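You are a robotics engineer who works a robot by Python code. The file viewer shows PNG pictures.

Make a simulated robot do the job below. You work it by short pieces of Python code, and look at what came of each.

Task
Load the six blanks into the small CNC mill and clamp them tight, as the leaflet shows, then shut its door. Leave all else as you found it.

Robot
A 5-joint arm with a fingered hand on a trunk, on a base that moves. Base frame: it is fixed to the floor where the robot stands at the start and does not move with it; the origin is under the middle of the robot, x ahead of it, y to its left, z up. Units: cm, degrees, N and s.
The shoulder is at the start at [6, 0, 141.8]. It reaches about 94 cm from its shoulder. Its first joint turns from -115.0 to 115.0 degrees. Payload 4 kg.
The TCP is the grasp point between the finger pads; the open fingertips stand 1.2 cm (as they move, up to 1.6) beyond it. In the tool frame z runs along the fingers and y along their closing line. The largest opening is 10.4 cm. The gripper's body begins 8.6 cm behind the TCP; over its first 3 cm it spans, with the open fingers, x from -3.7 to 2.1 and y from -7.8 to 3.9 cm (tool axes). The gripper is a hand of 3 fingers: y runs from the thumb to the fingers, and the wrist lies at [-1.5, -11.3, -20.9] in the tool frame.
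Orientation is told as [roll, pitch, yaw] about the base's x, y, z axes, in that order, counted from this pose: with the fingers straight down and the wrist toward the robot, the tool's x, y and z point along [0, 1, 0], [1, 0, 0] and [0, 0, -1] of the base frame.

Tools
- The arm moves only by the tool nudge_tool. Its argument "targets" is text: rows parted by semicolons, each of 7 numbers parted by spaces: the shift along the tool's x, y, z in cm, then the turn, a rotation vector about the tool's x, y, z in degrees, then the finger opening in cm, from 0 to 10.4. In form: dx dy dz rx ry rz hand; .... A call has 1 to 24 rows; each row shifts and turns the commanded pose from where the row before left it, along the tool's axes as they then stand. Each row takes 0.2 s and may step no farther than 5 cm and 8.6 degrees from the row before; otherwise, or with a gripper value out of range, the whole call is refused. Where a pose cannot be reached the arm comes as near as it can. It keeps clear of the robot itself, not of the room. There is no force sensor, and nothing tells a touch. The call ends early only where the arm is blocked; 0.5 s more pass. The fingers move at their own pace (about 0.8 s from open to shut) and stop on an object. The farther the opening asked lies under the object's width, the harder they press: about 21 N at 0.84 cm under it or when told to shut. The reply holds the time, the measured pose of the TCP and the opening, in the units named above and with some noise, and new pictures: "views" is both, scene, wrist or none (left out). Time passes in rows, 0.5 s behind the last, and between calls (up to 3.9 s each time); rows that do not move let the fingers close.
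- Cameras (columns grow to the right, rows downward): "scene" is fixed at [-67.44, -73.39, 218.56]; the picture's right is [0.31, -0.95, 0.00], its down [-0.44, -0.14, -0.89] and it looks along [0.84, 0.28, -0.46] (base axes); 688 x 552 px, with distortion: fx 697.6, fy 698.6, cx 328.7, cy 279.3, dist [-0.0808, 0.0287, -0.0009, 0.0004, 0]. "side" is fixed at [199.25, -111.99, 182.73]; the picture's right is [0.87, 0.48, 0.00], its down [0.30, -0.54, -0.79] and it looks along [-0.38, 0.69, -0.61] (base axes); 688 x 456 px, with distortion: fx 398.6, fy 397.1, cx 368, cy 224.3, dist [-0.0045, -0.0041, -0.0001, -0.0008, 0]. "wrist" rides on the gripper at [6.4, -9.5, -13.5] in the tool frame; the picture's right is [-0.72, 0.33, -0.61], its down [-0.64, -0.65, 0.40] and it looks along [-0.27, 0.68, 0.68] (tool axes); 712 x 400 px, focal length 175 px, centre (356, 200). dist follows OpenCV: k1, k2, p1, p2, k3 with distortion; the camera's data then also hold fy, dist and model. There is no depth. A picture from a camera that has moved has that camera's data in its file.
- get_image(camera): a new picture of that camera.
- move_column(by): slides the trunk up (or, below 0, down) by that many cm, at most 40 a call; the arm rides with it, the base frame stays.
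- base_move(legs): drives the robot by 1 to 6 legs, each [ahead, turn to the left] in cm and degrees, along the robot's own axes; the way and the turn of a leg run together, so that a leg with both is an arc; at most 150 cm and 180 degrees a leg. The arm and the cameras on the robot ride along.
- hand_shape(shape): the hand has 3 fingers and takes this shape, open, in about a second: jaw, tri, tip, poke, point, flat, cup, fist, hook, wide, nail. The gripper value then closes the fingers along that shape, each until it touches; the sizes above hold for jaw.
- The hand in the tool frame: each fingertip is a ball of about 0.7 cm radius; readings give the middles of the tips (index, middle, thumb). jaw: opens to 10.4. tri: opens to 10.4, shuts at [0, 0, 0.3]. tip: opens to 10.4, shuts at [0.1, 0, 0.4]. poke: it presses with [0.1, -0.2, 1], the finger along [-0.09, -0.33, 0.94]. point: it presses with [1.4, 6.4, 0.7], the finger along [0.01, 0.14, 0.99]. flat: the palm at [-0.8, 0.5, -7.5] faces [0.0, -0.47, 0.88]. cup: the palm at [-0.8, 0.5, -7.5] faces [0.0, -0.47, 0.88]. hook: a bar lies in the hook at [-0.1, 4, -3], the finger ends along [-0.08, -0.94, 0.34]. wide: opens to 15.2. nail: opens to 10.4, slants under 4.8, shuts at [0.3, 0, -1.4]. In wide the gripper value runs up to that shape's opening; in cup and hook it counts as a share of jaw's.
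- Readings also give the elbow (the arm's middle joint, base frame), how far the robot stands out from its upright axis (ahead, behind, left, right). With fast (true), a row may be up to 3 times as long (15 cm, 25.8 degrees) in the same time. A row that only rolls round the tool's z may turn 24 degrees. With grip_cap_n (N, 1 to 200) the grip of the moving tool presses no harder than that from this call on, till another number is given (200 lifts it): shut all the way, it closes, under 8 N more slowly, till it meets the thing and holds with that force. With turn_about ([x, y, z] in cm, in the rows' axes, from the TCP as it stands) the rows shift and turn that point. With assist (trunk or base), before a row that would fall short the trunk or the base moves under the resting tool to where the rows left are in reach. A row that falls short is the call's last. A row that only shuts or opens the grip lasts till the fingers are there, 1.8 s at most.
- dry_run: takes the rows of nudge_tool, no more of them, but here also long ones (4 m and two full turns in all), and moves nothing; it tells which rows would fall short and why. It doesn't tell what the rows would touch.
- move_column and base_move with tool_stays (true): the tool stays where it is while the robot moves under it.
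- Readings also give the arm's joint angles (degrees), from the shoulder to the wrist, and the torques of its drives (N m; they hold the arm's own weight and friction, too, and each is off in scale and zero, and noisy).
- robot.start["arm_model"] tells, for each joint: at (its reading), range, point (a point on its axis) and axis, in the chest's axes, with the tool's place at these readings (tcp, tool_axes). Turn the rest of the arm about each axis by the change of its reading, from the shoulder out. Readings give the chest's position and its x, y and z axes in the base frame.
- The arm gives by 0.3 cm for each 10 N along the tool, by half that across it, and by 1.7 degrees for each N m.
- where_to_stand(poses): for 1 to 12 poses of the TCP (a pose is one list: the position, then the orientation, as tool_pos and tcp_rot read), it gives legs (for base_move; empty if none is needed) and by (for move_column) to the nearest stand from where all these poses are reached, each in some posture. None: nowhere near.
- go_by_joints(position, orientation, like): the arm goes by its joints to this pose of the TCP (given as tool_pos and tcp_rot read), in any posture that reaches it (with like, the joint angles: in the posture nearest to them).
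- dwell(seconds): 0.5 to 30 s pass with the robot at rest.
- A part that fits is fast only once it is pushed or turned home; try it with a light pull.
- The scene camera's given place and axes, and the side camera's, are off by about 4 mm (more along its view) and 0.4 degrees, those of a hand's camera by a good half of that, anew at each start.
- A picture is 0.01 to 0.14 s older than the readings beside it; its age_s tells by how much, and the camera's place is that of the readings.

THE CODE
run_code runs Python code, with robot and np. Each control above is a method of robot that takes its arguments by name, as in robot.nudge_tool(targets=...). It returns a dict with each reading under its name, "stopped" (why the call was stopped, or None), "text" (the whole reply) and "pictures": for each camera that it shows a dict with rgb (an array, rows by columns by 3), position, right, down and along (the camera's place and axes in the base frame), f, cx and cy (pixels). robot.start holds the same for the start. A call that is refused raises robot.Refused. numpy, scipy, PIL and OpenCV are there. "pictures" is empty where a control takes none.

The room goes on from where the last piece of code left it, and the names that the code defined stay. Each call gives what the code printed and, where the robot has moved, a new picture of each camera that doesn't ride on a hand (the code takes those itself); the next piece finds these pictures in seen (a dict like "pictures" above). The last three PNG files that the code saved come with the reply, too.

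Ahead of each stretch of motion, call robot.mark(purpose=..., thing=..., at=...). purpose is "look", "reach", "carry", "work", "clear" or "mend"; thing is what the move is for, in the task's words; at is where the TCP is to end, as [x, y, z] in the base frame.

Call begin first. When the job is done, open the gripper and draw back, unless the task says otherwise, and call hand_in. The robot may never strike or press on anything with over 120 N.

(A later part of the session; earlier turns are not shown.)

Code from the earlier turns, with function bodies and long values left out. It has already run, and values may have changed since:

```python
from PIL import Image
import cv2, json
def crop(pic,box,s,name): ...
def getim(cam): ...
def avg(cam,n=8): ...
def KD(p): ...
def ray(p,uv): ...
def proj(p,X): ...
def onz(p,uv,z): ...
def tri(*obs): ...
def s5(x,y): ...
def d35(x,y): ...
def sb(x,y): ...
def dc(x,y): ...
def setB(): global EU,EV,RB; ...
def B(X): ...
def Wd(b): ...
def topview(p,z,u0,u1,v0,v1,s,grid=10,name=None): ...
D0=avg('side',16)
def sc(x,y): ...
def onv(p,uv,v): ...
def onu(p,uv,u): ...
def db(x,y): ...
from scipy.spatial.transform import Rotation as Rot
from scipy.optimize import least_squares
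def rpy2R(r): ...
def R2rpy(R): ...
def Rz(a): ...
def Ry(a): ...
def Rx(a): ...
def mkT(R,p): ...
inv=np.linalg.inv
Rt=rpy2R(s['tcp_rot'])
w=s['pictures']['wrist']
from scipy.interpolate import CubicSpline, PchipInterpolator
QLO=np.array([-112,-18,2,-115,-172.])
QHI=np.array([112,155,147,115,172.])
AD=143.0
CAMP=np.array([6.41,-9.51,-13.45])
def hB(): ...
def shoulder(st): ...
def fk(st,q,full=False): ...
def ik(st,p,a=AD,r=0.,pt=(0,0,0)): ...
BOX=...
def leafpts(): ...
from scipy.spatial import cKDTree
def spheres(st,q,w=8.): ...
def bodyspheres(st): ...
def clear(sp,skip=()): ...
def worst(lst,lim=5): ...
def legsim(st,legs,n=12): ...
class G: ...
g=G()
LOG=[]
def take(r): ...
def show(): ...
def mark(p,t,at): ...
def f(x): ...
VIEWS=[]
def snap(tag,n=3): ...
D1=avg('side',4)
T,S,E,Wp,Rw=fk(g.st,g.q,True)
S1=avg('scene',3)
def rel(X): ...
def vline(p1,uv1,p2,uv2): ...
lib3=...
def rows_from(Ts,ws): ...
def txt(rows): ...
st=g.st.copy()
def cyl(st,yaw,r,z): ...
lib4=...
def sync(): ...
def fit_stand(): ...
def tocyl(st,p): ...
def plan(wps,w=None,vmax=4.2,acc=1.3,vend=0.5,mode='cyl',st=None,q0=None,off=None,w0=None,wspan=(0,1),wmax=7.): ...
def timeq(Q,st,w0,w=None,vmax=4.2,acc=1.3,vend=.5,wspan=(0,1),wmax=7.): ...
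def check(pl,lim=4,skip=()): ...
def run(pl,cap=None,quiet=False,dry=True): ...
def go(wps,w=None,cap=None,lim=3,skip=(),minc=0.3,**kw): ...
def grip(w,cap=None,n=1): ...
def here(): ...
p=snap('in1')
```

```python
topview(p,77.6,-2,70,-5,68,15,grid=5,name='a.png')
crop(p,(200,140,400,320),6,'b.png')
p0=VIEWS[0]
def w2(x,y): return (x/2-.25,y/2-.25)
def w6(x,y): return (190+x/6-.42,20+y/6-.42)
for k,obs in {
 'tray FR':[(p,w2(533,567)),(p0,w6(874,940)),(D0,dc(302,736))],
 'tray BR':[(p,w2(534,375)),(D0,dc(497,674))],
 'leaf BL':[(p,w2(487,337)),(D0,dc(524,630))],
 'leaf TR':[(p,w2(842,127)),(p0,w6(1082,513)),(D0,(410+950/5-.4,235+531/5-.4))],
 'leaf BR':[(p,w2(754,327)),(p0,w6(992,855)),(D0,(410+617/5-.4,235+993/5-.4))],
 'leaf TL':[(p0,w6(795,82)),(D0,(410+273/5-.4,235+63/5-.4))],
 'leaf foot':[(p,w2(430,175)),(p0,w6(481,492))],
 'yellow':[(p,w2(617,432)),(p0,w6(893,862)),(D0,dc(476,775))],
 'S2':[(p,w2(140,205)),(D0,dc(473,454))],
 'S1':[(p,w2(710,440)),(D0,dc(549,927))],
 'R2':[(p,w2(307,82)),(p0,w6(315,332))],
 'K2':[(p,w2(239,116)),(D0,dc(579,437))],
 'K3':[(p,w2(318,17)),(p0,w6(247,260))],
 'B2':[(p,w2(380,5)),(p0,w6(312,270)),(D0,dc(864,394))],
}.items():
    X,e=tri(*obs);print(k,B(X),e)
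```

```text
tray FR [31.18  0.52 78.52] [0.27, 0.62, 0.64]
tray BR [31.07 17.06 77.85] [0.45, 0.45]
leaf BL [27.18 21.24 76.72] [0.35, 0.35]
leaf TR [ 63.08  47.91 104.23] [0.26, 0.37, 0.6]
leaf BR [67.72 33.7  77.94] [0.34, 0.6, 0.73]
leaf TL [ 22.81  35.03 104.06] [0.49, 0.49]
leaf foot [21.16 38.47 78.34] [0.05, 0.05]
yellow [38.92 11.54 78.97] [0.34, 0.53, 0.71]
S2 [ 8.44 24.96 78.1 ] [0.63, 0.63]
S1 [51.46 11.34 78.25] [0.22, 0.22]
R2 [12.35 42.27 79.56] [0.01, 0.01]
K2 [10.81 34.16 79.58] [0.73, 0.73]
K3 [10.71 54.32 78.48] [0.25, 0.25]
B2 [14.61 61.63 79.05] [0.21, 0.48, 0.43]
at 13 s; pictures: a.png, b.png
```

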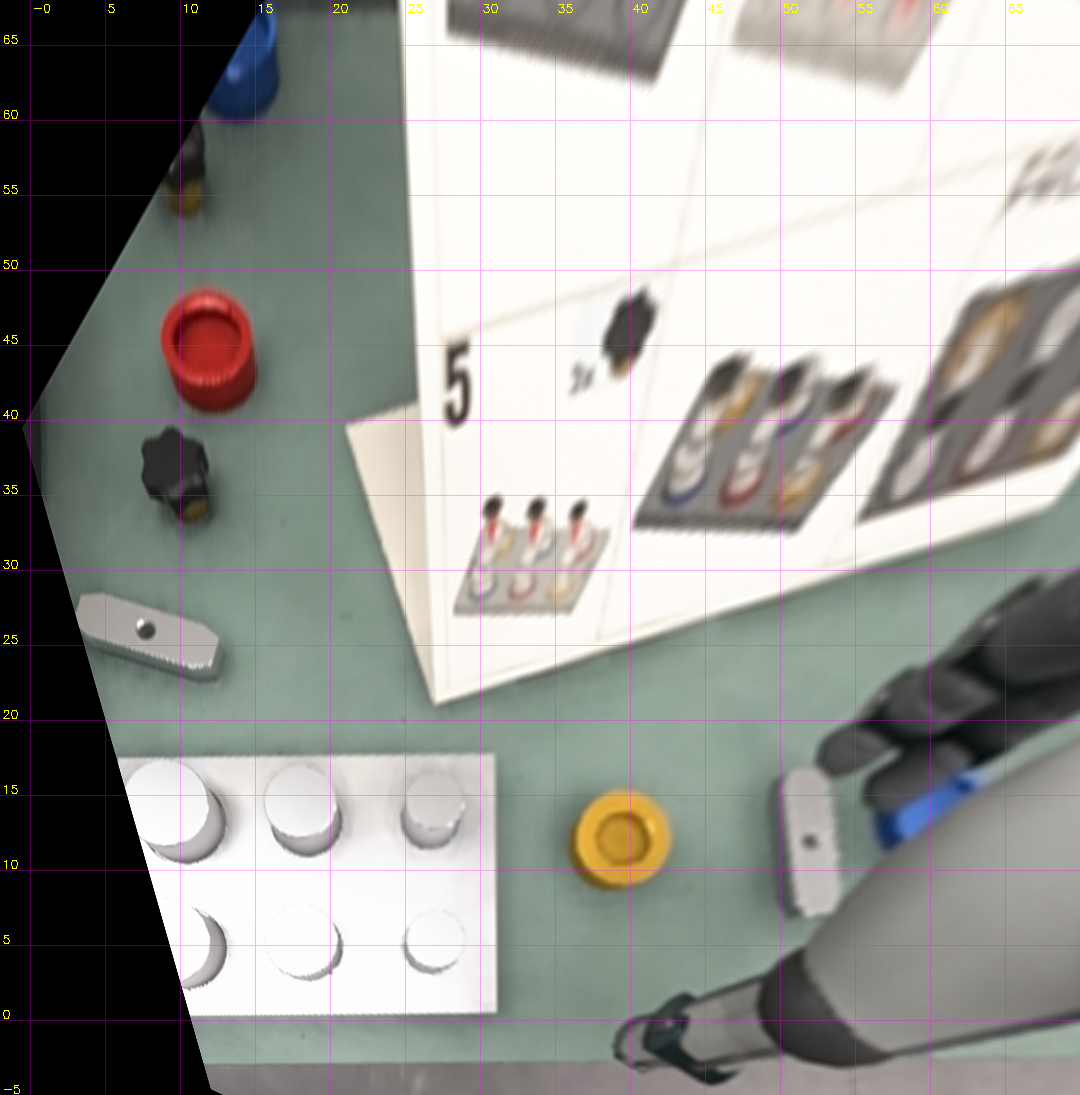

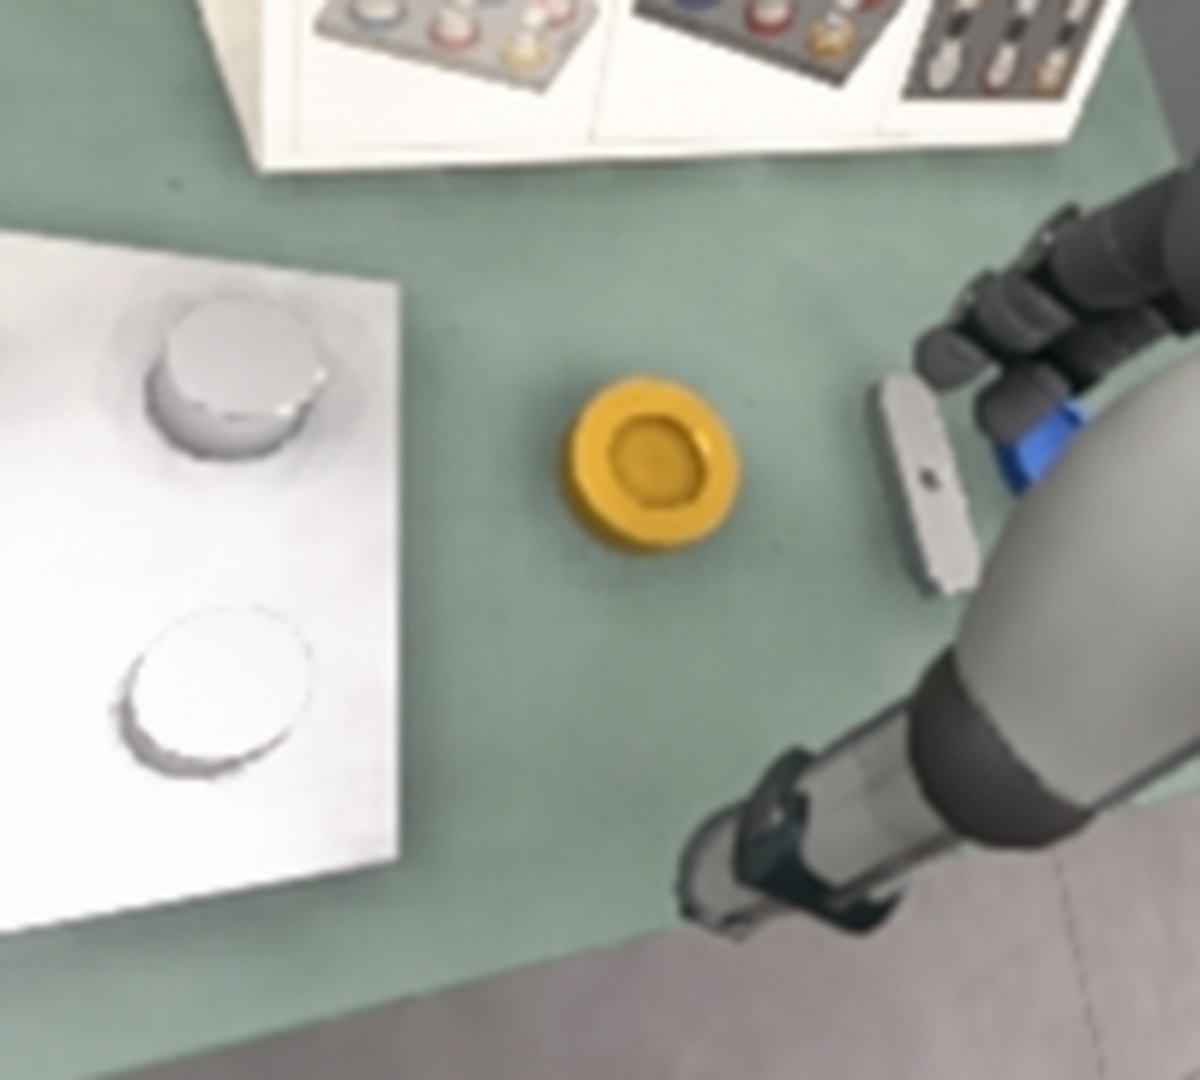

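```python
BOX['bench']=(-104,79.5,-2.9,68,72,77.)
LEAF=np.array([[27,21,77],[67.6,33.8,77],[63,48,104],[22.5,35.2,104]]); LT=cKDTree(leafpts())
go([(37.8,9.5,90),(38.7,11.3,83.5)],w=8.6)
p=snap('in2'); crop(p,(0,0,712,400),2,'a.png'); crop(p,(240,150,420,330),6,'b.png'); print(g.tips)
topview(p,78.6,20,55,-5,30,30,grid=5,name='c.png')
```

```text
rows 8 t 15.0 tcp [38.7  11.33 83.17] err [-0.    0.03 -0.33] dq [ 0.06  0.3  -0.66  0.17  0.1 ] zs 130.07 w 8.78 tau [ -0.34 -16.47  -6.24  -0.81   0.  ]
[[ 0.63  5.03  0.39]
 [-1.12  5.04  0.41]
 [ 0.11 -5.08  0.35]]
at 15 s; pictures: scene, side, a.png, b.png, c.png
```

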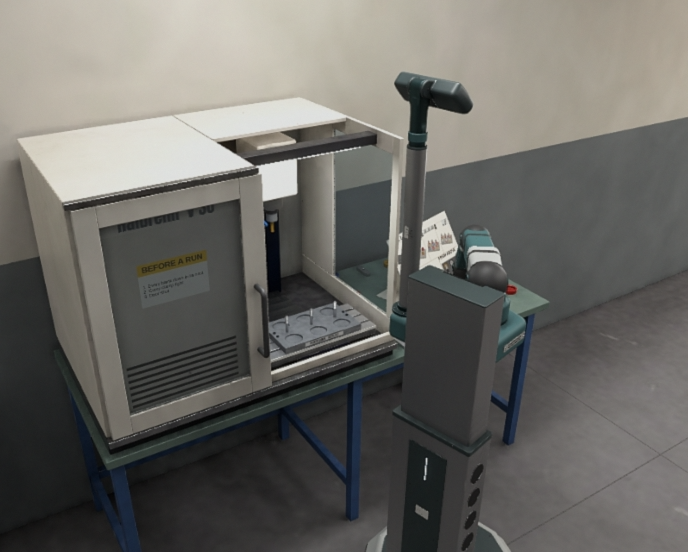

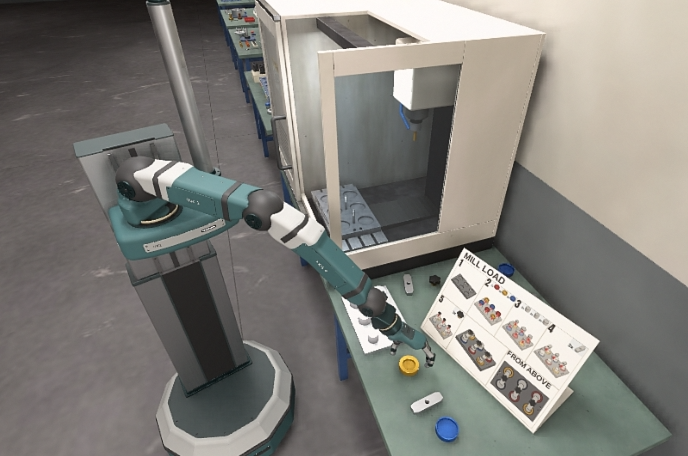

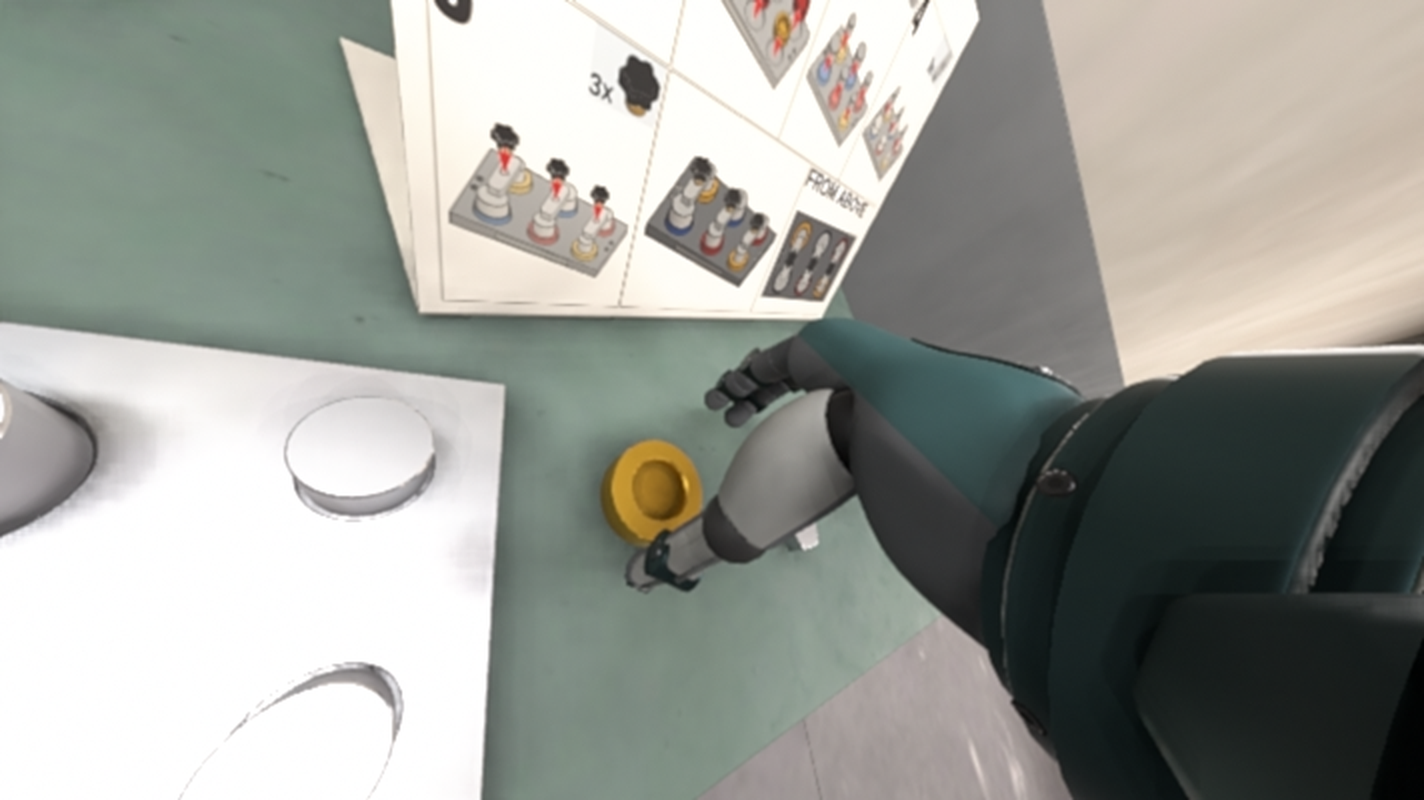

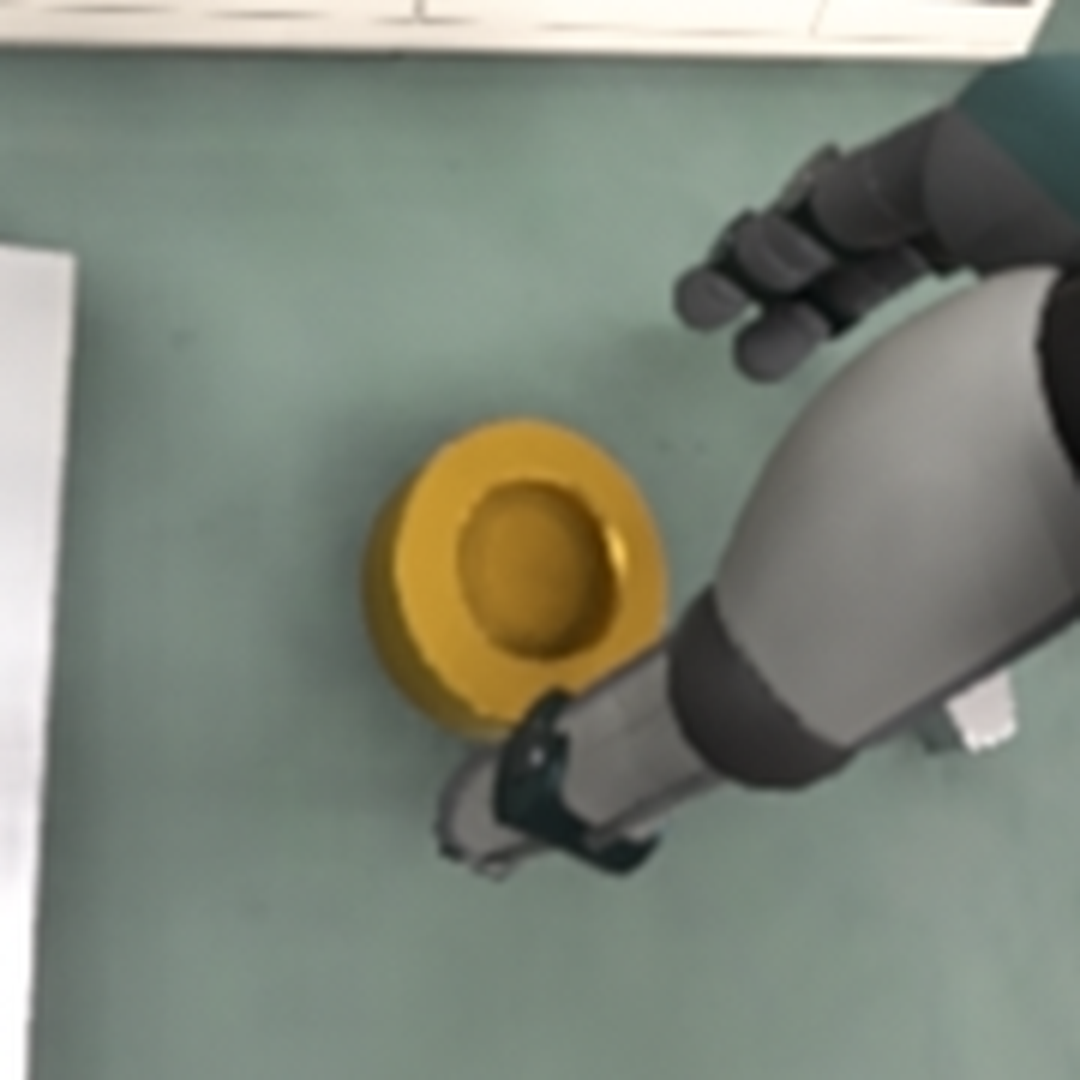

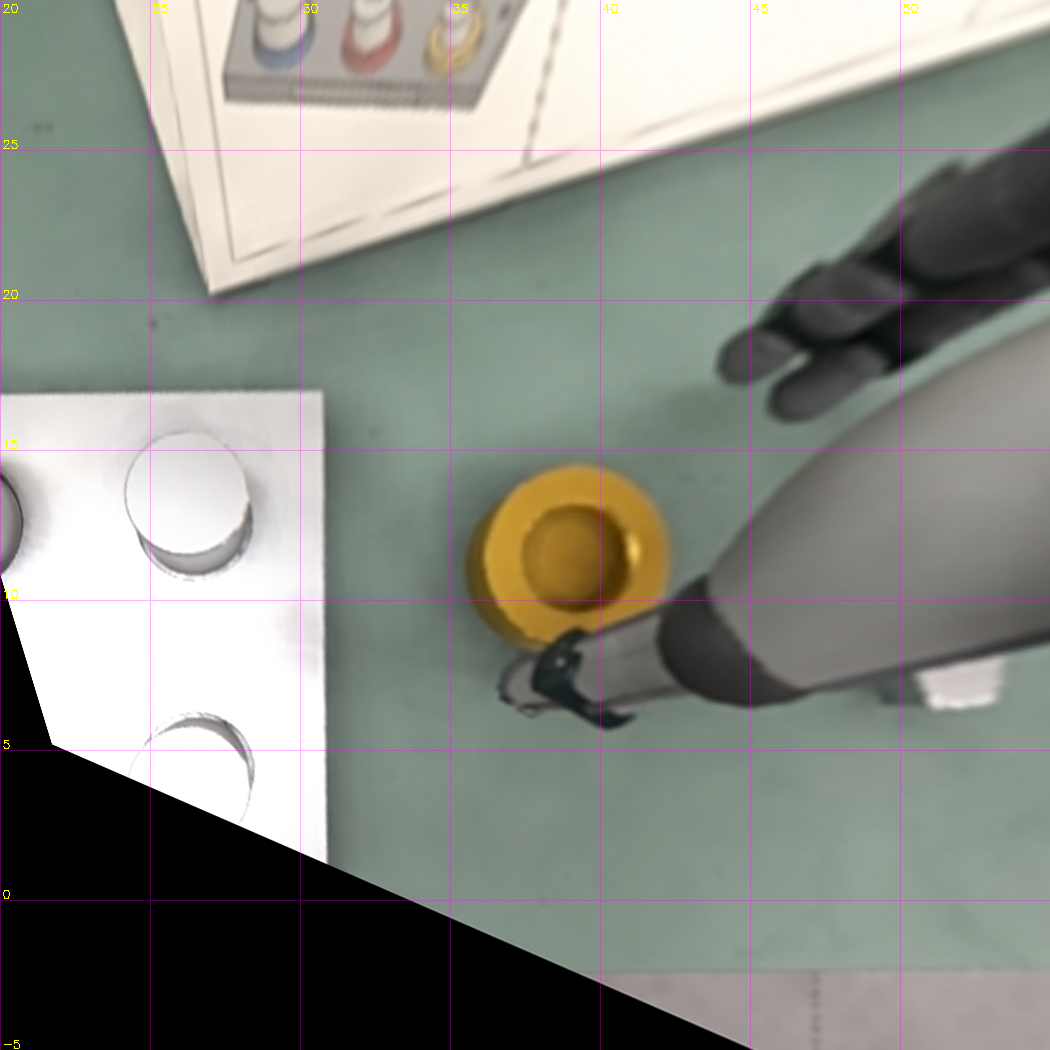

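```python
lib5=r'''
from scipy.ndimage import map_coordinates, gaussian_filter
# nominal hand camera in the tool frame, averaged over the views
def camT(p): return mkT(RB.T@np.array([p['right'],p['down'],p['along']]).T,B(p['position']))
_X=[inv(v['T'])@camT(v) for v in VIEWS]
X0=mkT(Rot.from_matrix([x[:3,:3] for x in _X]).mean().as_matrix(),np.mean([x[:3,3] for x in _X],0))
HE=np.zeros(6); FW=174.9; CW=np.array([355.5,199.5])
def XC(he=None):
    he=HE if he is None else he
    return X0@mkT(Rot.from_rotvec(he[3:6],degrees=True).as_matrix(),he[:3])
def wproj(T,X,he=None):
    C=inv(T@XC(he)); c=np.atleast_2d(X)@C[:3,:3].T+C[:3,3]; return FW*c[:,:2]/c[:,2:]+CW
def wray(T,uv,he=None):
    C=T@XC(he); d=np.c_[(np.atleast_2d(uv)-CW)/FW,np.ones(len(np.atleast_2d(uv)))]@C[:3,:3].T; return C[:3,3],d
def wonz(T,uv,z):
    o,d=wray(T,uv); return o+d*((z-o[2])/d[:,2])[:,None]
def wtri(*obs):
    A=np.zeros((3,3));b=np.zeros(3);rs=[]
    for p,uv in obs:
        o,v=wray(p['T'],uv);v=v[0]/np.linalg.norm(v[0]);M=np.eye(3)-np.outer(v,v);A+=M;b+=M@o;rs.append((o,M))
    X=np.linalg.solve(A,b); return X,[round(float(np.linalg.norm(M@(X-o))),2) for o,M in rs]
def wtop(p,z,c,h,s,name=None,grid=1,draw=(),gam=1.):
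    h=(h,h) if np.isscalar(h) else h
    us=np.arange(c[0]-h[0],c[0]+h[0],1/s); vs=np.arange(c[1]+h[1],c[1]-h[1],-1/s); U,V=np.meshgrid(us,vs)
    uv=wproj(p['T'],np.stack([U.ravel(),V.ravel(),np.full(U.size,z)],1)).astype(np.float32)
    im=cv2.remap(p['rgb'],uv[:,0].reshape(U.shape),uv[:,1].reshape(U.shape),cv2.INTER_CUBIC)
    if gam!=1: im=(255*(im/255.)**gam).astype(np.uint8)
    px=lambda u,v:(int(round((u-us[0])*s)),int(round((vs[0]-v)*s)))
    if grid:
        ov=im.copy()
        for u in np.arange(np.ceil(us[0]/grid)*grid,us[-1],grid): cv2.line(ov,px(u,vs[0]),px(u,vs[-1]),(255,0,255),1); cv2.putText(im,'%g'%u,(px(u,0)[0]+2,12),0,.4,(255,255,0),1)
        for v in np.arange(np.ceil(vs[-1]/grid)*grid,vs[0],grid): cv2.line(ov,px(us[0],v),px(us[-1],v),(255,0,255),1); cv2.putText(im,'%g'%v,(2,px(0,v)[1]-2),0,.4,(255,255,0),1)
        im=cv2.addWeighted(ov,.2,im,.8,0)
    for (u,v,r) in draw: cv2.circle(im,px(u,v),int(r*s),(0,255,0),1)
    if name: Image.fromarray(im).save(name)
    return im
def circ(c,R,a0=0,a1=360,n=None):
    n=n or max(4,int((a1-a0)/6)); a=np.radians(np.linspace(a0,a1,n,endpoint=(a1-a0<360)))
    return np.array(c,float)+R*np.c_[np.cos(a),np.sin(a),0*a]
def handmask(p,grow=0.15):
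    m=np.zeros((400,712),np.uint8); t=p['tips']; I=np.eye(4); C=inv(XC())
    def cap(a,b,r0,r1):
        for k in np.linspace(0,1,12):
            x=np.array(a)*(1-k)+np.array(b)*k; uv=wproj(I,x)[0]; z=(C[:3,:3]@x+C[:3,3])[2]
            cv2.circle(m,tuple(int(round(e)) for e in uv),int(round(FW*(r0+(r1-r0)*k+grow)/z)),255,-1)
    for i in (0,1): cap(t[i],[t[i][0],t[i][1]*.9+1.2,-3.],.75,1.); cap([t[i][0],t[i][1]*.9+1.2,-3.],[t[i][0],2.5,-8.],1.,1.2)
    k=[0,t[2][1]*.65-1.6,-3.5]
    cap(t[2],k,.95,1.15); cap(k,[0,-3.5,-8.],1.25,1.7)
    cv2.fillPoly(m,[np.array([[395,160],[712,160],[712,400],[490,400],[488,320],[425,250]])],255)
    return m>0
def findedges(p,uv,nrm,rng=3.,chan=None,sign=0):
    im=p['rgb'].astype(float) if chan is None else chan(p['rgb'].astype(float))[...,None]
    ts=np.arange(-rng-1,rng+1.01,.25); Pn=uv[:,None,:]+ts[None,:,None]*nrm[:,None,:]; tg=nrm[:,::-1]*[1,-1]
    V=0
    for o in (-.7,0,.7):
        Q=Pn+o*tg[:,None,:]; V=V+np.stack([map_coordinates(im[...,c],[Q[...,1],Q[...,0]],order=1,mode='nearest') for c in range(im.shape[2])],-1)/3
    Dv=V[:,4:]-V[:,:-4]; Gm=np.linalg.norm(Dv,axis=2) if sign==0 else sign*Dv.mean(2); tc=ts[2:-2]
    Gm=gaussian_filter(Gm,(0,1)); Wt=Gm*np.exp(-.5*(tc/(rng*1.1))**2); i=Wt[:,1:-1].argmax(1)+1; k=np.arange(len(uv))
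    for _ in range(3):
        i=np.clip(i+(Gm[k,i+1]>Gm[k,i])-(Gm[k,i-1]>Gm[k,i]).astype(int),1,len(tc)-2)
    a,b,c=Gm[k,i-1],Gm[k,i],Gm[k,i+1]; den=a-2*b+c; d=np.where(den<-1e-9,.5*(a-c)/np.where(den<-1e-9,den,-1),0)
    return tc[i]+np.clip(d,-1,1)*.25,b
def edgefit(model,x0,rngs=(4,3,2,1.5),ming=5,prior=None,name=None,zoom=7,quiet=False):
    """model(x)-> list of (view, pts[, opts]) ; pts ordered along a curve (ccw seen from above: normal outward)"""
    x=np.array(x0,float)
    for rng in rngs:
        obs=[]
        for it in model(x):
            p,X=it[:2]; o=it[2] if len(it)>2 else {}
            uv=wproj(p['T'],X); t=np.gradient(uv,axis=0); t/=np.linalg.norm(t,axis=1)[:,None]; n=np.c_[-t[:,1],t[:,0]]
            d,gm=findedges(p,uv,n,min(rng,o.get('rng',9)),o.get('chan'),o.get('sign',0)); e=uv+n*d[:,None]
            if 'mask' not in p: p['mask']=handmask(p)
            ii=np.clip(np.round(uv).astype(int),0,[711,399]); ok=(gm>o.get('ming',ming))&~p['mask'][ii[:,1],ii[:,0]]&(uv>3).all(1)&(uv<[708,396]).all(1)
            if 'excl' in o: ok&=~o['excl'][ii[:,1],ii[:,0]]
            obs.append((e,n,ok))
        def f(x):
            r=[(((wproj(it[0]['T'],it[1])-e)*n).sum(1))[ok] for it,(e,n,ok) in zip(model(x),obs)]
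            if prior is not None: r.append(prior(x))
            return np.concatenate(r)
        s=least_squares(f,x,loss='cauchy',f_scale=.4); x=s.x
    sd=np.sqrt(np.diag(np.linalg.pinv(s.jac.T@s.jac)))*.4
    if not quiet: print('fit',x,'sd',sd,'n',[int(o[2].sum()) for o in obs],'med %.2f'%np.median(abs(s.fun)))
    if name: overlay([(it[0],it[1],o[0][o[2]]) for it,o in zip(model(x),obs)],name,zoom)
    return x
def overlay(items,name,zoom=7,pad=14,gam=1.):
    ims=[];seen_=[]
    for p in [it[0] for it in items]:
        if any(p is s for s in seen_): continue
        seen_.append(p); its=[it for it in items if it[0] is p]
        uv=np.vstack([wproj(p['T'],it[1]) for it in its]); lo=np.clip(uv.min(0)-pad,0,[700,390]).astype(int); hi=np.clip(uv.max(0)+pad,10,[712,400]).astype(int)
        z=min(zoom,1100/max(hi-lo)); im=p['rgb'][lo[1]:hi[1],lo[0]:hi[0]]
        if gam!=1: im=(255*(im/255.)**gam).astype(np.uint8)
        im=cv2.resize(im,None,fx=z,fy=z,interpolation=cv2.INTER_CUBIC)
        for it in its:
            for q in wproj(p['T'],it[1]): cv2.circle(im,tuple(int(round(e)) for e in (q-lo+.5)*z-.5),1,(0,255,0),-1)
            if len(it)>2:
                for q in it[2]: cv2.circle(im,tuple(int(round(e)) for e in (q-lo+.5)*z-.5),1,(255,0,255),-1)
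        ims.append(im)
    Hh=max(i.shape[0] for i in ims); Image.fromarray(np.hstack([np.pad(i,((0,Hh-i.shape[0]),(0,4),(0,0))) for i in ims])).save(name)
def camdir(p,c):
    o=(p['T']@XC())[:3,3]; return np.degrees(np.arctan2(o[1]-c[1],o[0]-c[0]))
'''
exec(lib5); print(X0)
print(wproj(np.eye(4),g.tips))
p1,p2=VIEWS[1:3]
cd=[camdir(v,(39,11)) for v in (p1,p2)]
def m(x):
    o=[]
    for v,a in zip((p1,p2),cd):
        o+= [(v,circ(x[:3],x[3])),(v,circ([x[0],x[1],x[2]-x[4]],x[3],a-65,a+65)),(v,circ(x[:3],x[5]),dict(rng=1.5))]
    return o
x=edgefit(m,[39.15,11.4,78.8,3.05,1.5,1.75],rngs=(2.5,2,1.5,1.5),name='a.png',zoom=10)
def w2(x,y): return (x/2-.25,y/2-.25)
for k,obs in {'tray BR':[(p1,w2(534,375)),(p2,w2(505,385))],'leaf BL':[(p1,w2(487,337)),(p2,w2(419,315))],'foot':[(p1,w2(430,175)),(p2,w2(340,38))],'spot':[(p1,(200+176/6-.42,140+184/6-.42)),(p2,w2(359,319))],'TR':[(p1,w2(842,127)),(p2,w2(979,14))]}.items(): print(k,*wtri(*obs))
im=p2['rgb'].copy(); im[handmask(p2)]//=2; crop(im,(240,150,420,330),5,'b.png')
```

```text
[[ -0.72  -0.64  -0.27   6.46]
 [  0.32  -0.65   0.68  -9.55]
 [ -0.61   0.41   0.68 -13.67]
 [  0.     0.     0.     1.  ]]
[[358.15 198.72]
 [368.24 207.83]
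 [324.05 283.17]]
fit [38.56 11.15 79.56  2.9   1.46  1.74] sd [0.04 0.02 0.08 0.01 0.04 0.01] n [60, 21, 60, 45, 18, 60] med 0.15
tray BR [30.41 15.89 80.5 ] [0.0, 0.0]
leaf BL [26.94 20.33 78.24] [0.09, 0.09]
foot [21.09 38.74 77.94] [0.06, 0.06]
spot [24.9  19.79 77.64] [0.05, 0.05]
TR [ 62.07  47.21 104.4 ] [0.32, 0.32]
at 15 s; pictures: a.png, b.png
```

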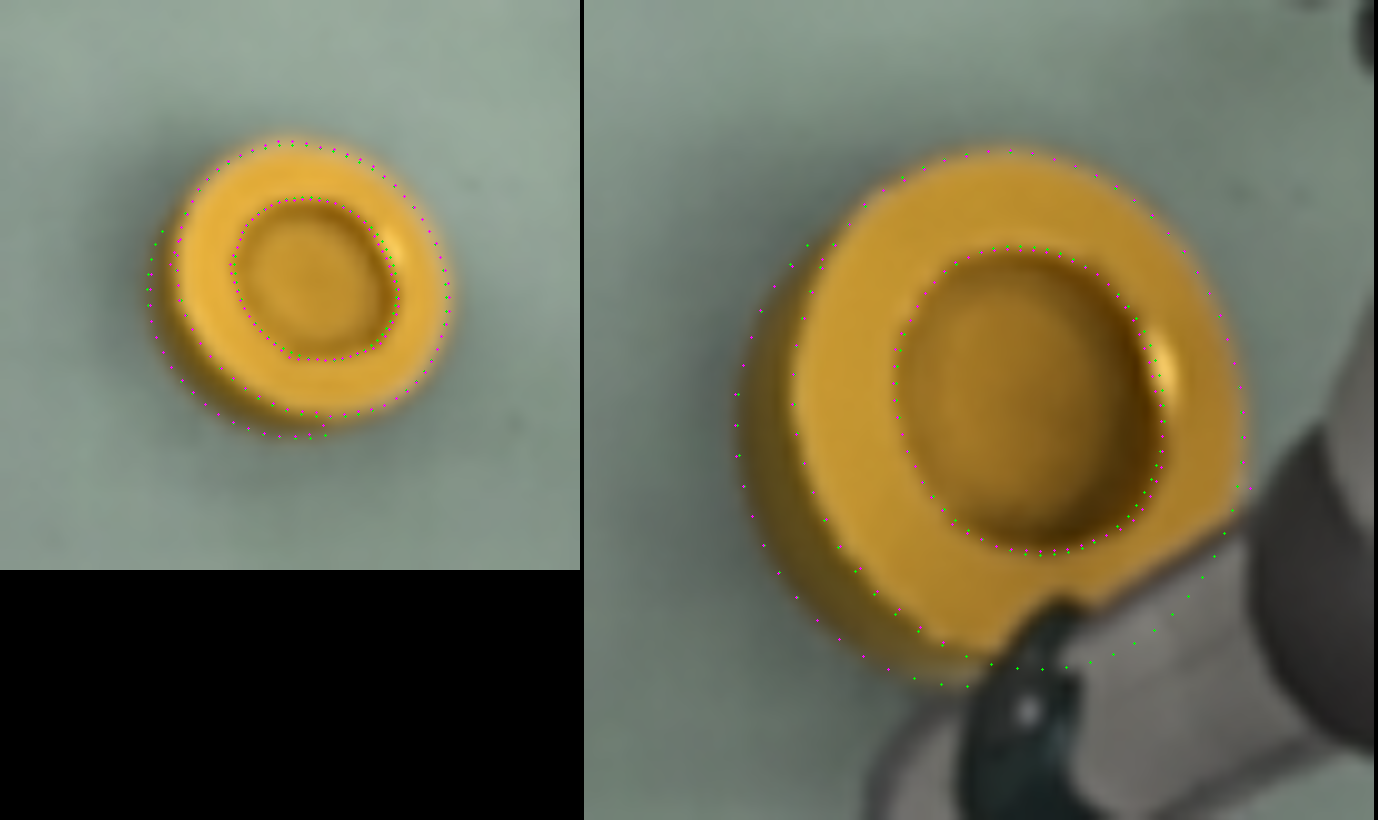

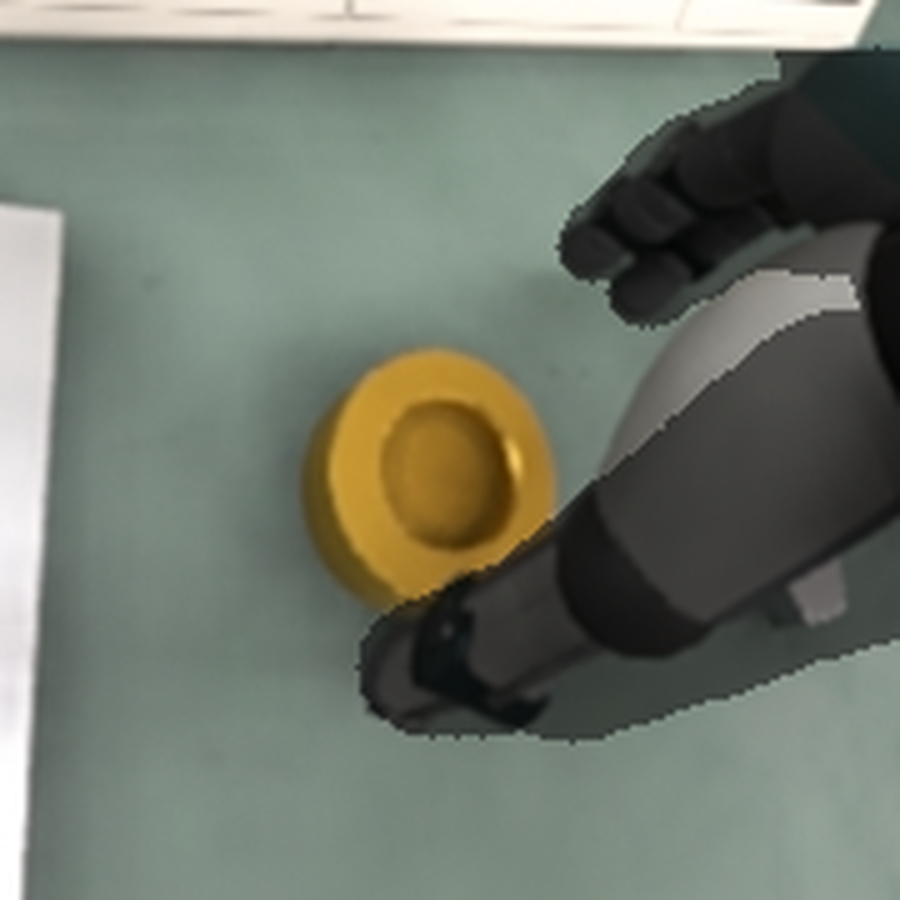

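```python
for x in _X: print(x[:3,3],Rot.from_matrix(X0[:3,:3].T@x[:3,:3]).as_rotvec(degrees=True))
for i in range(4):
    q=getim('wrist'); print(q['position'],np.array2string(q['along'],precision=4),q['age_s'])
print(p2['position'],np.array2string(p2['along'],precision=4))
for l in LOG: print(l['time'],l['tool_pos'],l['tcp_rot'],l['joint angles'],l['chest position'])
print(robot.dry_run(targets='0 0 0 0 0 0 8.6')['text'], [Wd(g.T[:3,:3]@t+g.T[:3,3]) for t in g.tips])
print([m for m in dir(robot) if not m.startswith('_')])
```

```text
[  6.51  -9.66 -13.6 ] [ 0.03 -0.04 -0.13]
[  6.5   -9.48 -13.66] [ 0.05  0.08 -0.02]
[  6.37  -9.5  -13.74] [-0.08 -0.04  0.15]
[166.07 -42.43  96.88] [ 0.7255 -0.1209 -0.6776] 0.042
[166.07 -42.43  96.88] [ 0.7255 -0.1209 -0.6776] 0.042
[166.07 -42.43  96.88] [ 0.7255 -0.1209 -0.6776] 0.042
[166.07 -42.43  96.88] [ 0.7255 -0.1209 -0.6776] 0.042
[166.07 -42.43  96.88] [ 0.7255 -0.1209 -0.6776]
0.0 [27.82, 18.29, 95.61] [3.2, -28.1, 33.8] [-36.4, 96.5, 0.0, 133.4, 0.0, -115.2, 3.0] [-0.02, 0.15, 141.78]
7.0 [133.93, -56.65, 95.51] [3.1, -28.1, 7.6] [-36.4, 96.6, 0.0, 133.4, 0.0, -115.2, 3.0] [100.95, -60.7, 141.79]
9.0 [133.99, -56.48, 83.89] [3.1, -28.2, 7.6] [-36.5, 96.6, 0.0, 133.3, 0.0, -115.2, 3.0] [100.68, -60.64, 130.07]
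12.8 [167.57, -49.99, 96.83] [-0.1, -0.2, 10.9] [-36.8, 55.2, 0.0, 94.0, 0.0, -6.5, -0.1] [100.7, -60.64, 130.07]
15.0 [176.72, -46.69, 83.17] [-0.1, -0.1, 12.1] [-38.0, 88.0, 0.0, 48.7, 0.0, 6.1, 0.1] [100.7, -60.63, 130.07]
every row is in reach
fingertips at the last pose, as now bent (base frame): [[181.4, -45.2, 83.0], [181.8, -46.8, 83.0], [171.6, -47.9, 83.1]] [array([181.51, -45.02,  82.79]), array([181.88, -46.73,  82.77]), array([171.73, -47.65,  82.81])]
['Refused', 'start']
at 15 s; pictures: scene, side
```

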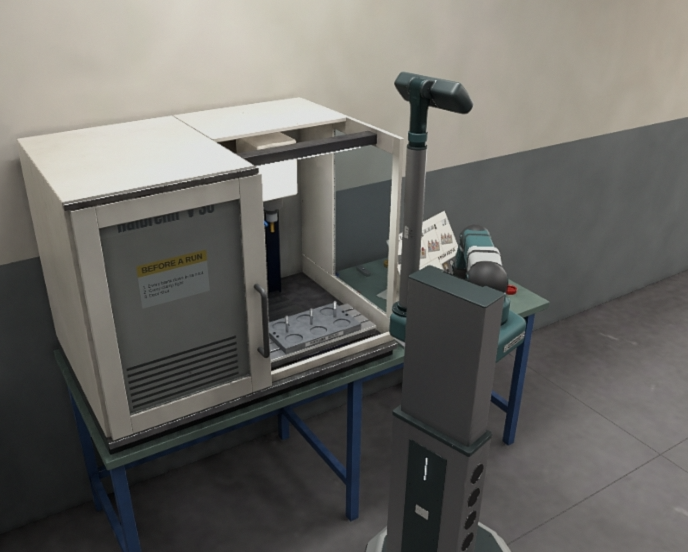

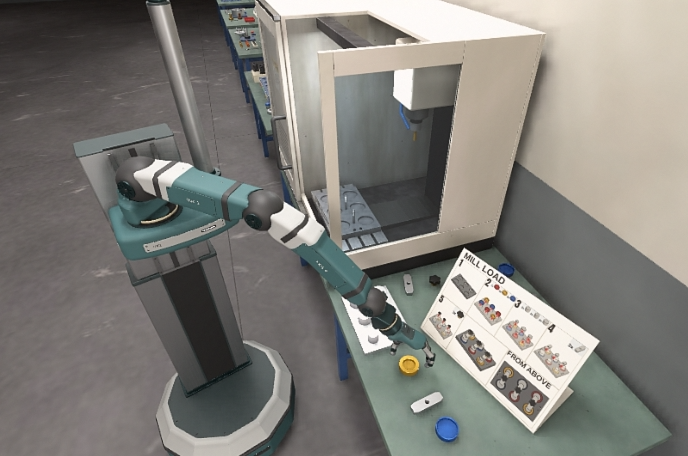

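```python
print(VIEWS[0]['position'],np.array2string(VIEWS[0]['along'],precision=4))
X0[:3,3]=[6.42,-9.52,-13.52]
_R=[Rot.from_matrix((inv(v['T'])@camT(v))[:3,:3]) for v in VIEWS]+[Rot.from_matrix((np.array([w['right'],w['down'],w['along']])@Rt).T)]
X0[:3,:3]=Rot.concatenate(_R).mean().as_matrix()
def poseof(p):
    C=camT(p); C[:3,:3]=Rot.from_matrix(C[:3,:3]).as_matrix(); return C@inv(X0)
for v in VIEWS: v['Tr']=v['T']; v['T']=poseof(v); print(v['T'][:3,3],v['T'][:3,2]*57.3,fk(v['st'],v['q'])[:3,3],v['Tr'][:3,3])
def snap(tag,n=3):
    p=avg('wrist',n); p['tag']=tag; p['Tr']=g.T.copy(); p['T']=poseof(p); p['q']=g.q.copy(); p['st']=g.st.copy(); p['tips']=g.tips.copy(); p['qc']=g.qc.copy(); p['sc']=g.sc.copy(); VIEWS.append(p)
    g.off=p['T'][:3,3]-fk(g.sc,g.qc)[:3,3]; print('snap',len(VIEWS)-1,'tcp',p['T'][:3,3],'off',g.off,'tilt',p['T'][:2,2]*57.3,'yhead %.1f'%np.degrees(np.arctan2(p['T'][1,1],p['T'][0,1]))); return p
x=edgefit(m,x,rngs=(2.5,2,1.5,1.5))
for k,obs in {'leaf BL':[(p1,w2(487,337)),(p2,w2(419,315))],'foot':[(p1,w2(430,175)),(p2,w2(340,38))],'spot':[(p1,(200+176/6-.42,140+184/6-.42)),(p2,w2(359,319))],'TR':[(p1,w2(842,127)),(p2,w2(979,14))]}.items(): print(k,*wtri(*obs))
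# bench height by matching the bench's texture
def ncc(z,c,h):
    a=wtop(p1,z,c,h,6,grid=0).astype(float).mean(2); b=wtop(p2,z,c,h,6,grid=0).astype(float).mean(2)
    a=gaussian_filter(a,1.2)-gaussian_filter(a,6); b=gaussian_filter(b,1.2)-gaussian_filter(b,6); return (a*b).sum()/np.sqrt((a*a).sum()*(b*b).sum())
zs=np.arange(76,79.5,.1)
for c,h in [((20,24),(4,5)),((19,32),(3,4)),((34,17),(2.5,3)),((34,3),(2.5,3))]:
    n=[ncc(z,c,h) for z in zs]; print(c,zs[np.argmax(n)],max(n))
```

```text
[118.26 -52.76  91.6 ] [ 0.9522 -0.1057 -0.2865]
[ 12.93 -24.32  83.88] [ 15.35  22.41 -50.45] [ 12.91 -24.37  83.79] [ 13.12 -24.27  83.89]
[33.98  2.9  96.98] [  0.22   0.15 -57.3 ] [34.    2.74 96.99] [34.01  2.81 96.83]
[38.72 11.31 83.36] [ -0.03   0.07 -57.3 ] [38.69 11.3  83.43] [38.7  11.33 83.17]
Traceback (most recent call last):
  File "code17", line 12, in <module>
    x=edgefit(m,x,rngs=(2.5,2,1.5,1.5))
  File "code15", line 111, in m
    o+= [(v,circ(x[:3],x[3])),(v,circ([x[0],x[1],x[2]-x[4]],x[3],a-65,a+65)),(v,circ(x[:3],x[5]),dict(rng=1.5))]
            ~~~~^^^^^^^^^^^^
ValueError: operands could not be broadcast together with shapes (4,) (60,3)
at 15 s; pictures: none, as the robot has not moved
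```

```python
xY=edgefit(m,[38.6,11.2,79.5,2.9,1.5,1.75],rngs=(2.5,2,1.5,1.5))
for k,obs in {'leaf BL':[(p1,w2(487,337)),(p2,w2(419,315))],'foot':[(p1,w2(430,175)),(p2,w2(340,38))],'spot':[(p1,(200+176/6-.42,140+184/6-.42)),(p2,w2(359,319))],'TR':[(p1,w2(842,127)),(p2,w2(979,14))]}.items(): print(k,*wtri(*obs))
def ncc(z,c,h,pa=p1,pb=p2):
    a=wtop(pa,z,c,h,6,grid=0).astype(float).mean(2); b=wtop(pb,z,c,h,6,grid=0).astype(float).mean(2)
    a=gaussian_filter(a,1.2)-gaussian_filter(a,6); b=gaussian_filter(b,1.2)-gaussian_filter(b,6); return (a*b).sum()/np.sqrt((a*a).sum()*(b*b).sum())
zs=np.arange(76,79.5,.1)
for c,h in [((20,24),(4,5)),((19,32),(3,4)),((34,17),(2.5,3)),((34,3),(2.5,3))]:
    n=[ncc(z,c,h) for z in zs]; print(c,zs[np.argmax(n)],max(n))
D2=avg('side',4); T=p2['T']
crop(D2,(375,320,455,390),14,'a.png')
tp=[T[:3,:3]@t+T[:3,3] for t in g.tips]
print((proj(D2,Wd(tp+[xY[:3]]))-[375,320]+.5)*14)
```

```text
fit [38.34 11.03 80.1   2.82  1.43  1.7 ] sd [0.05 0.02 0.08 0.01 0.04 0.01] n [60, 21, 60, 45, 18, 60] med 0.15
leaf BL [27.02 20.56 78.02] [0.11, 0.11]
foot [21.16 38.94 77.9 ] [0.03, 0.03]
spot [24.96 19.94 77.53] [0.07, 0.07]
TR [ 62.29  47.33 104.46] [0.19, 0.19]
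(20, 24) 76.0 0.17795838634554723
(19, 32) 77.09999999999994 0.8230217010236831
(34, 17) 76.99999999999994 0.9525569628574032
(34, 3) 76.89999999999995 0.48790358396099115
[[734.28 500.75]
 [718.95 573.36]
 [249.37 397.35]
 [458.74 534.49]]
at 15 s; pictures: a.png
```

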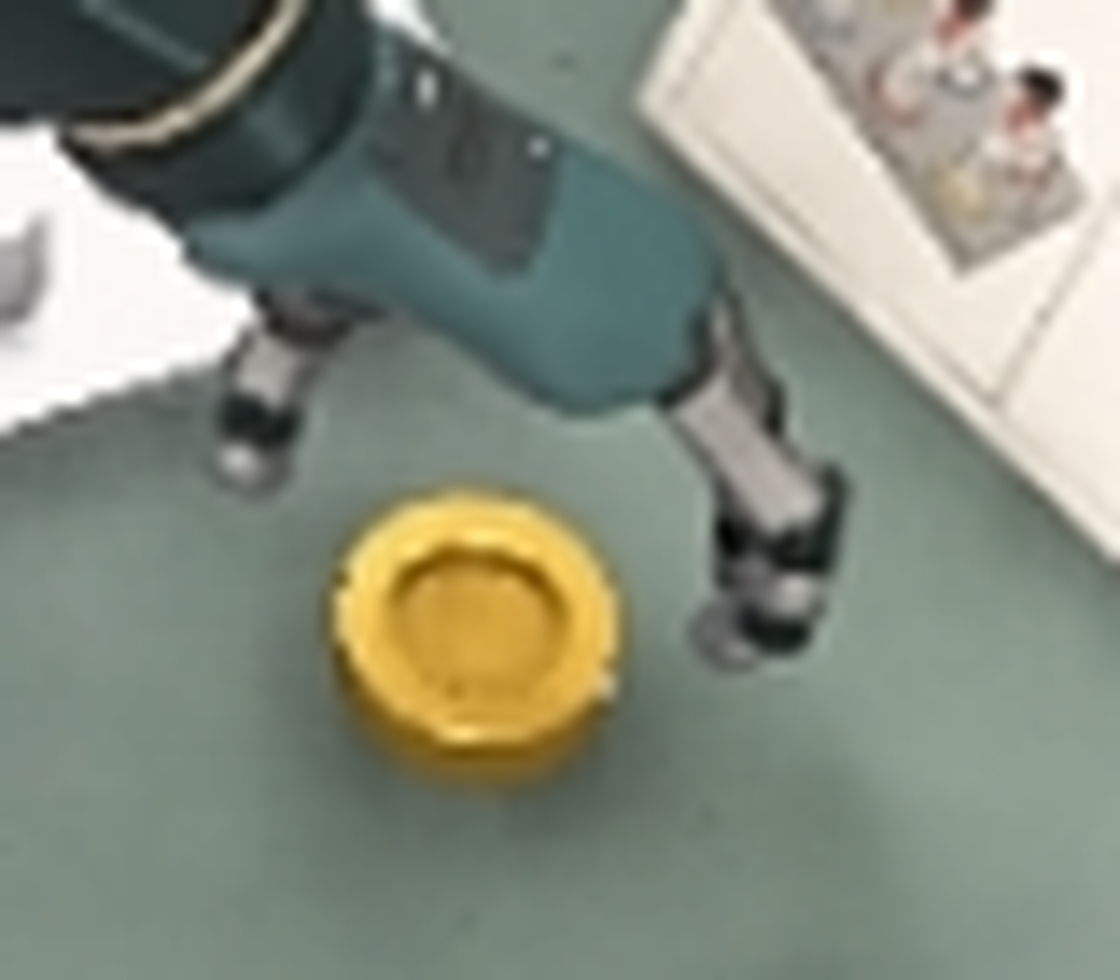

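```python
def fitnest(views,c,ztop,R=3.08,H=1.56,ri=None,free='uvR',name=None,rngs=(4,3,2,1.5),bottom=True,quiet=False):
    x0=np.array([c[0],c[1],ztop,R,H,ri or 1.8]); idx=[i for i,k in enumerate('uvzRHr') if k in free]
    cd=[camdir(v,c) for v in views]
    def m(y):
        x=x0.copy();x[idx]=y;o=[]
        for v,a in zip(views,cd):
            o.append((v,circ(x[:3],x[3])))
            if bottom: o.append((v,circ([x[0],x[1],x[2]-x[4]],x[3],a-65,a+65)))
            if ri: o.append((v,circ(x[:3],x[5]),dict(rng=1.5)))
        return o
    x0[idx]=edgefit(m,x0[idx],rngs=rngs,name=name,quiet=quiet); return x0
xY=fitnest([p2],(39.1,11.4),78.6,free='uvRH'); fitnest([p1],(39.1,11.4),78.6,free='uvRH')
g.off=p2['T'][:3,3]-fk(g.sc,g.qc)[:3,3]
def toolxy(c,dx,dy,st=None):
    T=fk(g.sc if st is None else st,ik(g.sc if st is None else st,[c[0],c[1],85])); return np.array(c[:2])+T[:2,0]*dx+T[:2,1]*dy
t=toolxy(xY,0.12,0)
go([(*t,81),(*t,78.6)],w=8.0,skip=('bench',),vmax=2.5)
p3=snap('Y1 grasp'); print(g.tips)
xx=fitnest([p2,p3],xY,78.6,free='uvzRH',name='a.png')
```

```text
fit [39.29 11.35  3.06  1.65] sd [0.01 0.01 0.01 0.05] n [45, 18] med 0.08
fit [39.14 11.67  3.    0.01] sd [0.02 0.02 0.01 0.06] n [60, 21] med 0.08
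rows 4 t 16.2 tcp [39.19 11.46 79.16] err [0.01 0.04 0.42] dq [ 0.01 -0.74  0.78 -0.53 -0.1 ] zs 130.15 w 7.92 tau [ -0.18 -11.83  -2.71   0.38  -0.08]
snap 3 tcp [39.08 11.53 79.06] off [-0.1   0.11  0.32] tilt [0.26 0.17] yhead 53.4
[[ 0.63  4.71  0.26]
 [-1.12  4.59  0.23]
 [ 0.04 -4.83  0.28]]
fit [39.23 11.46 78.65  3.09  1.67] sd [0.1  0.03 0.14 0.03 0.04] n [46, 19, 39, 16] med 0.32
at 16 s; pictures: scene, side, a.png
```

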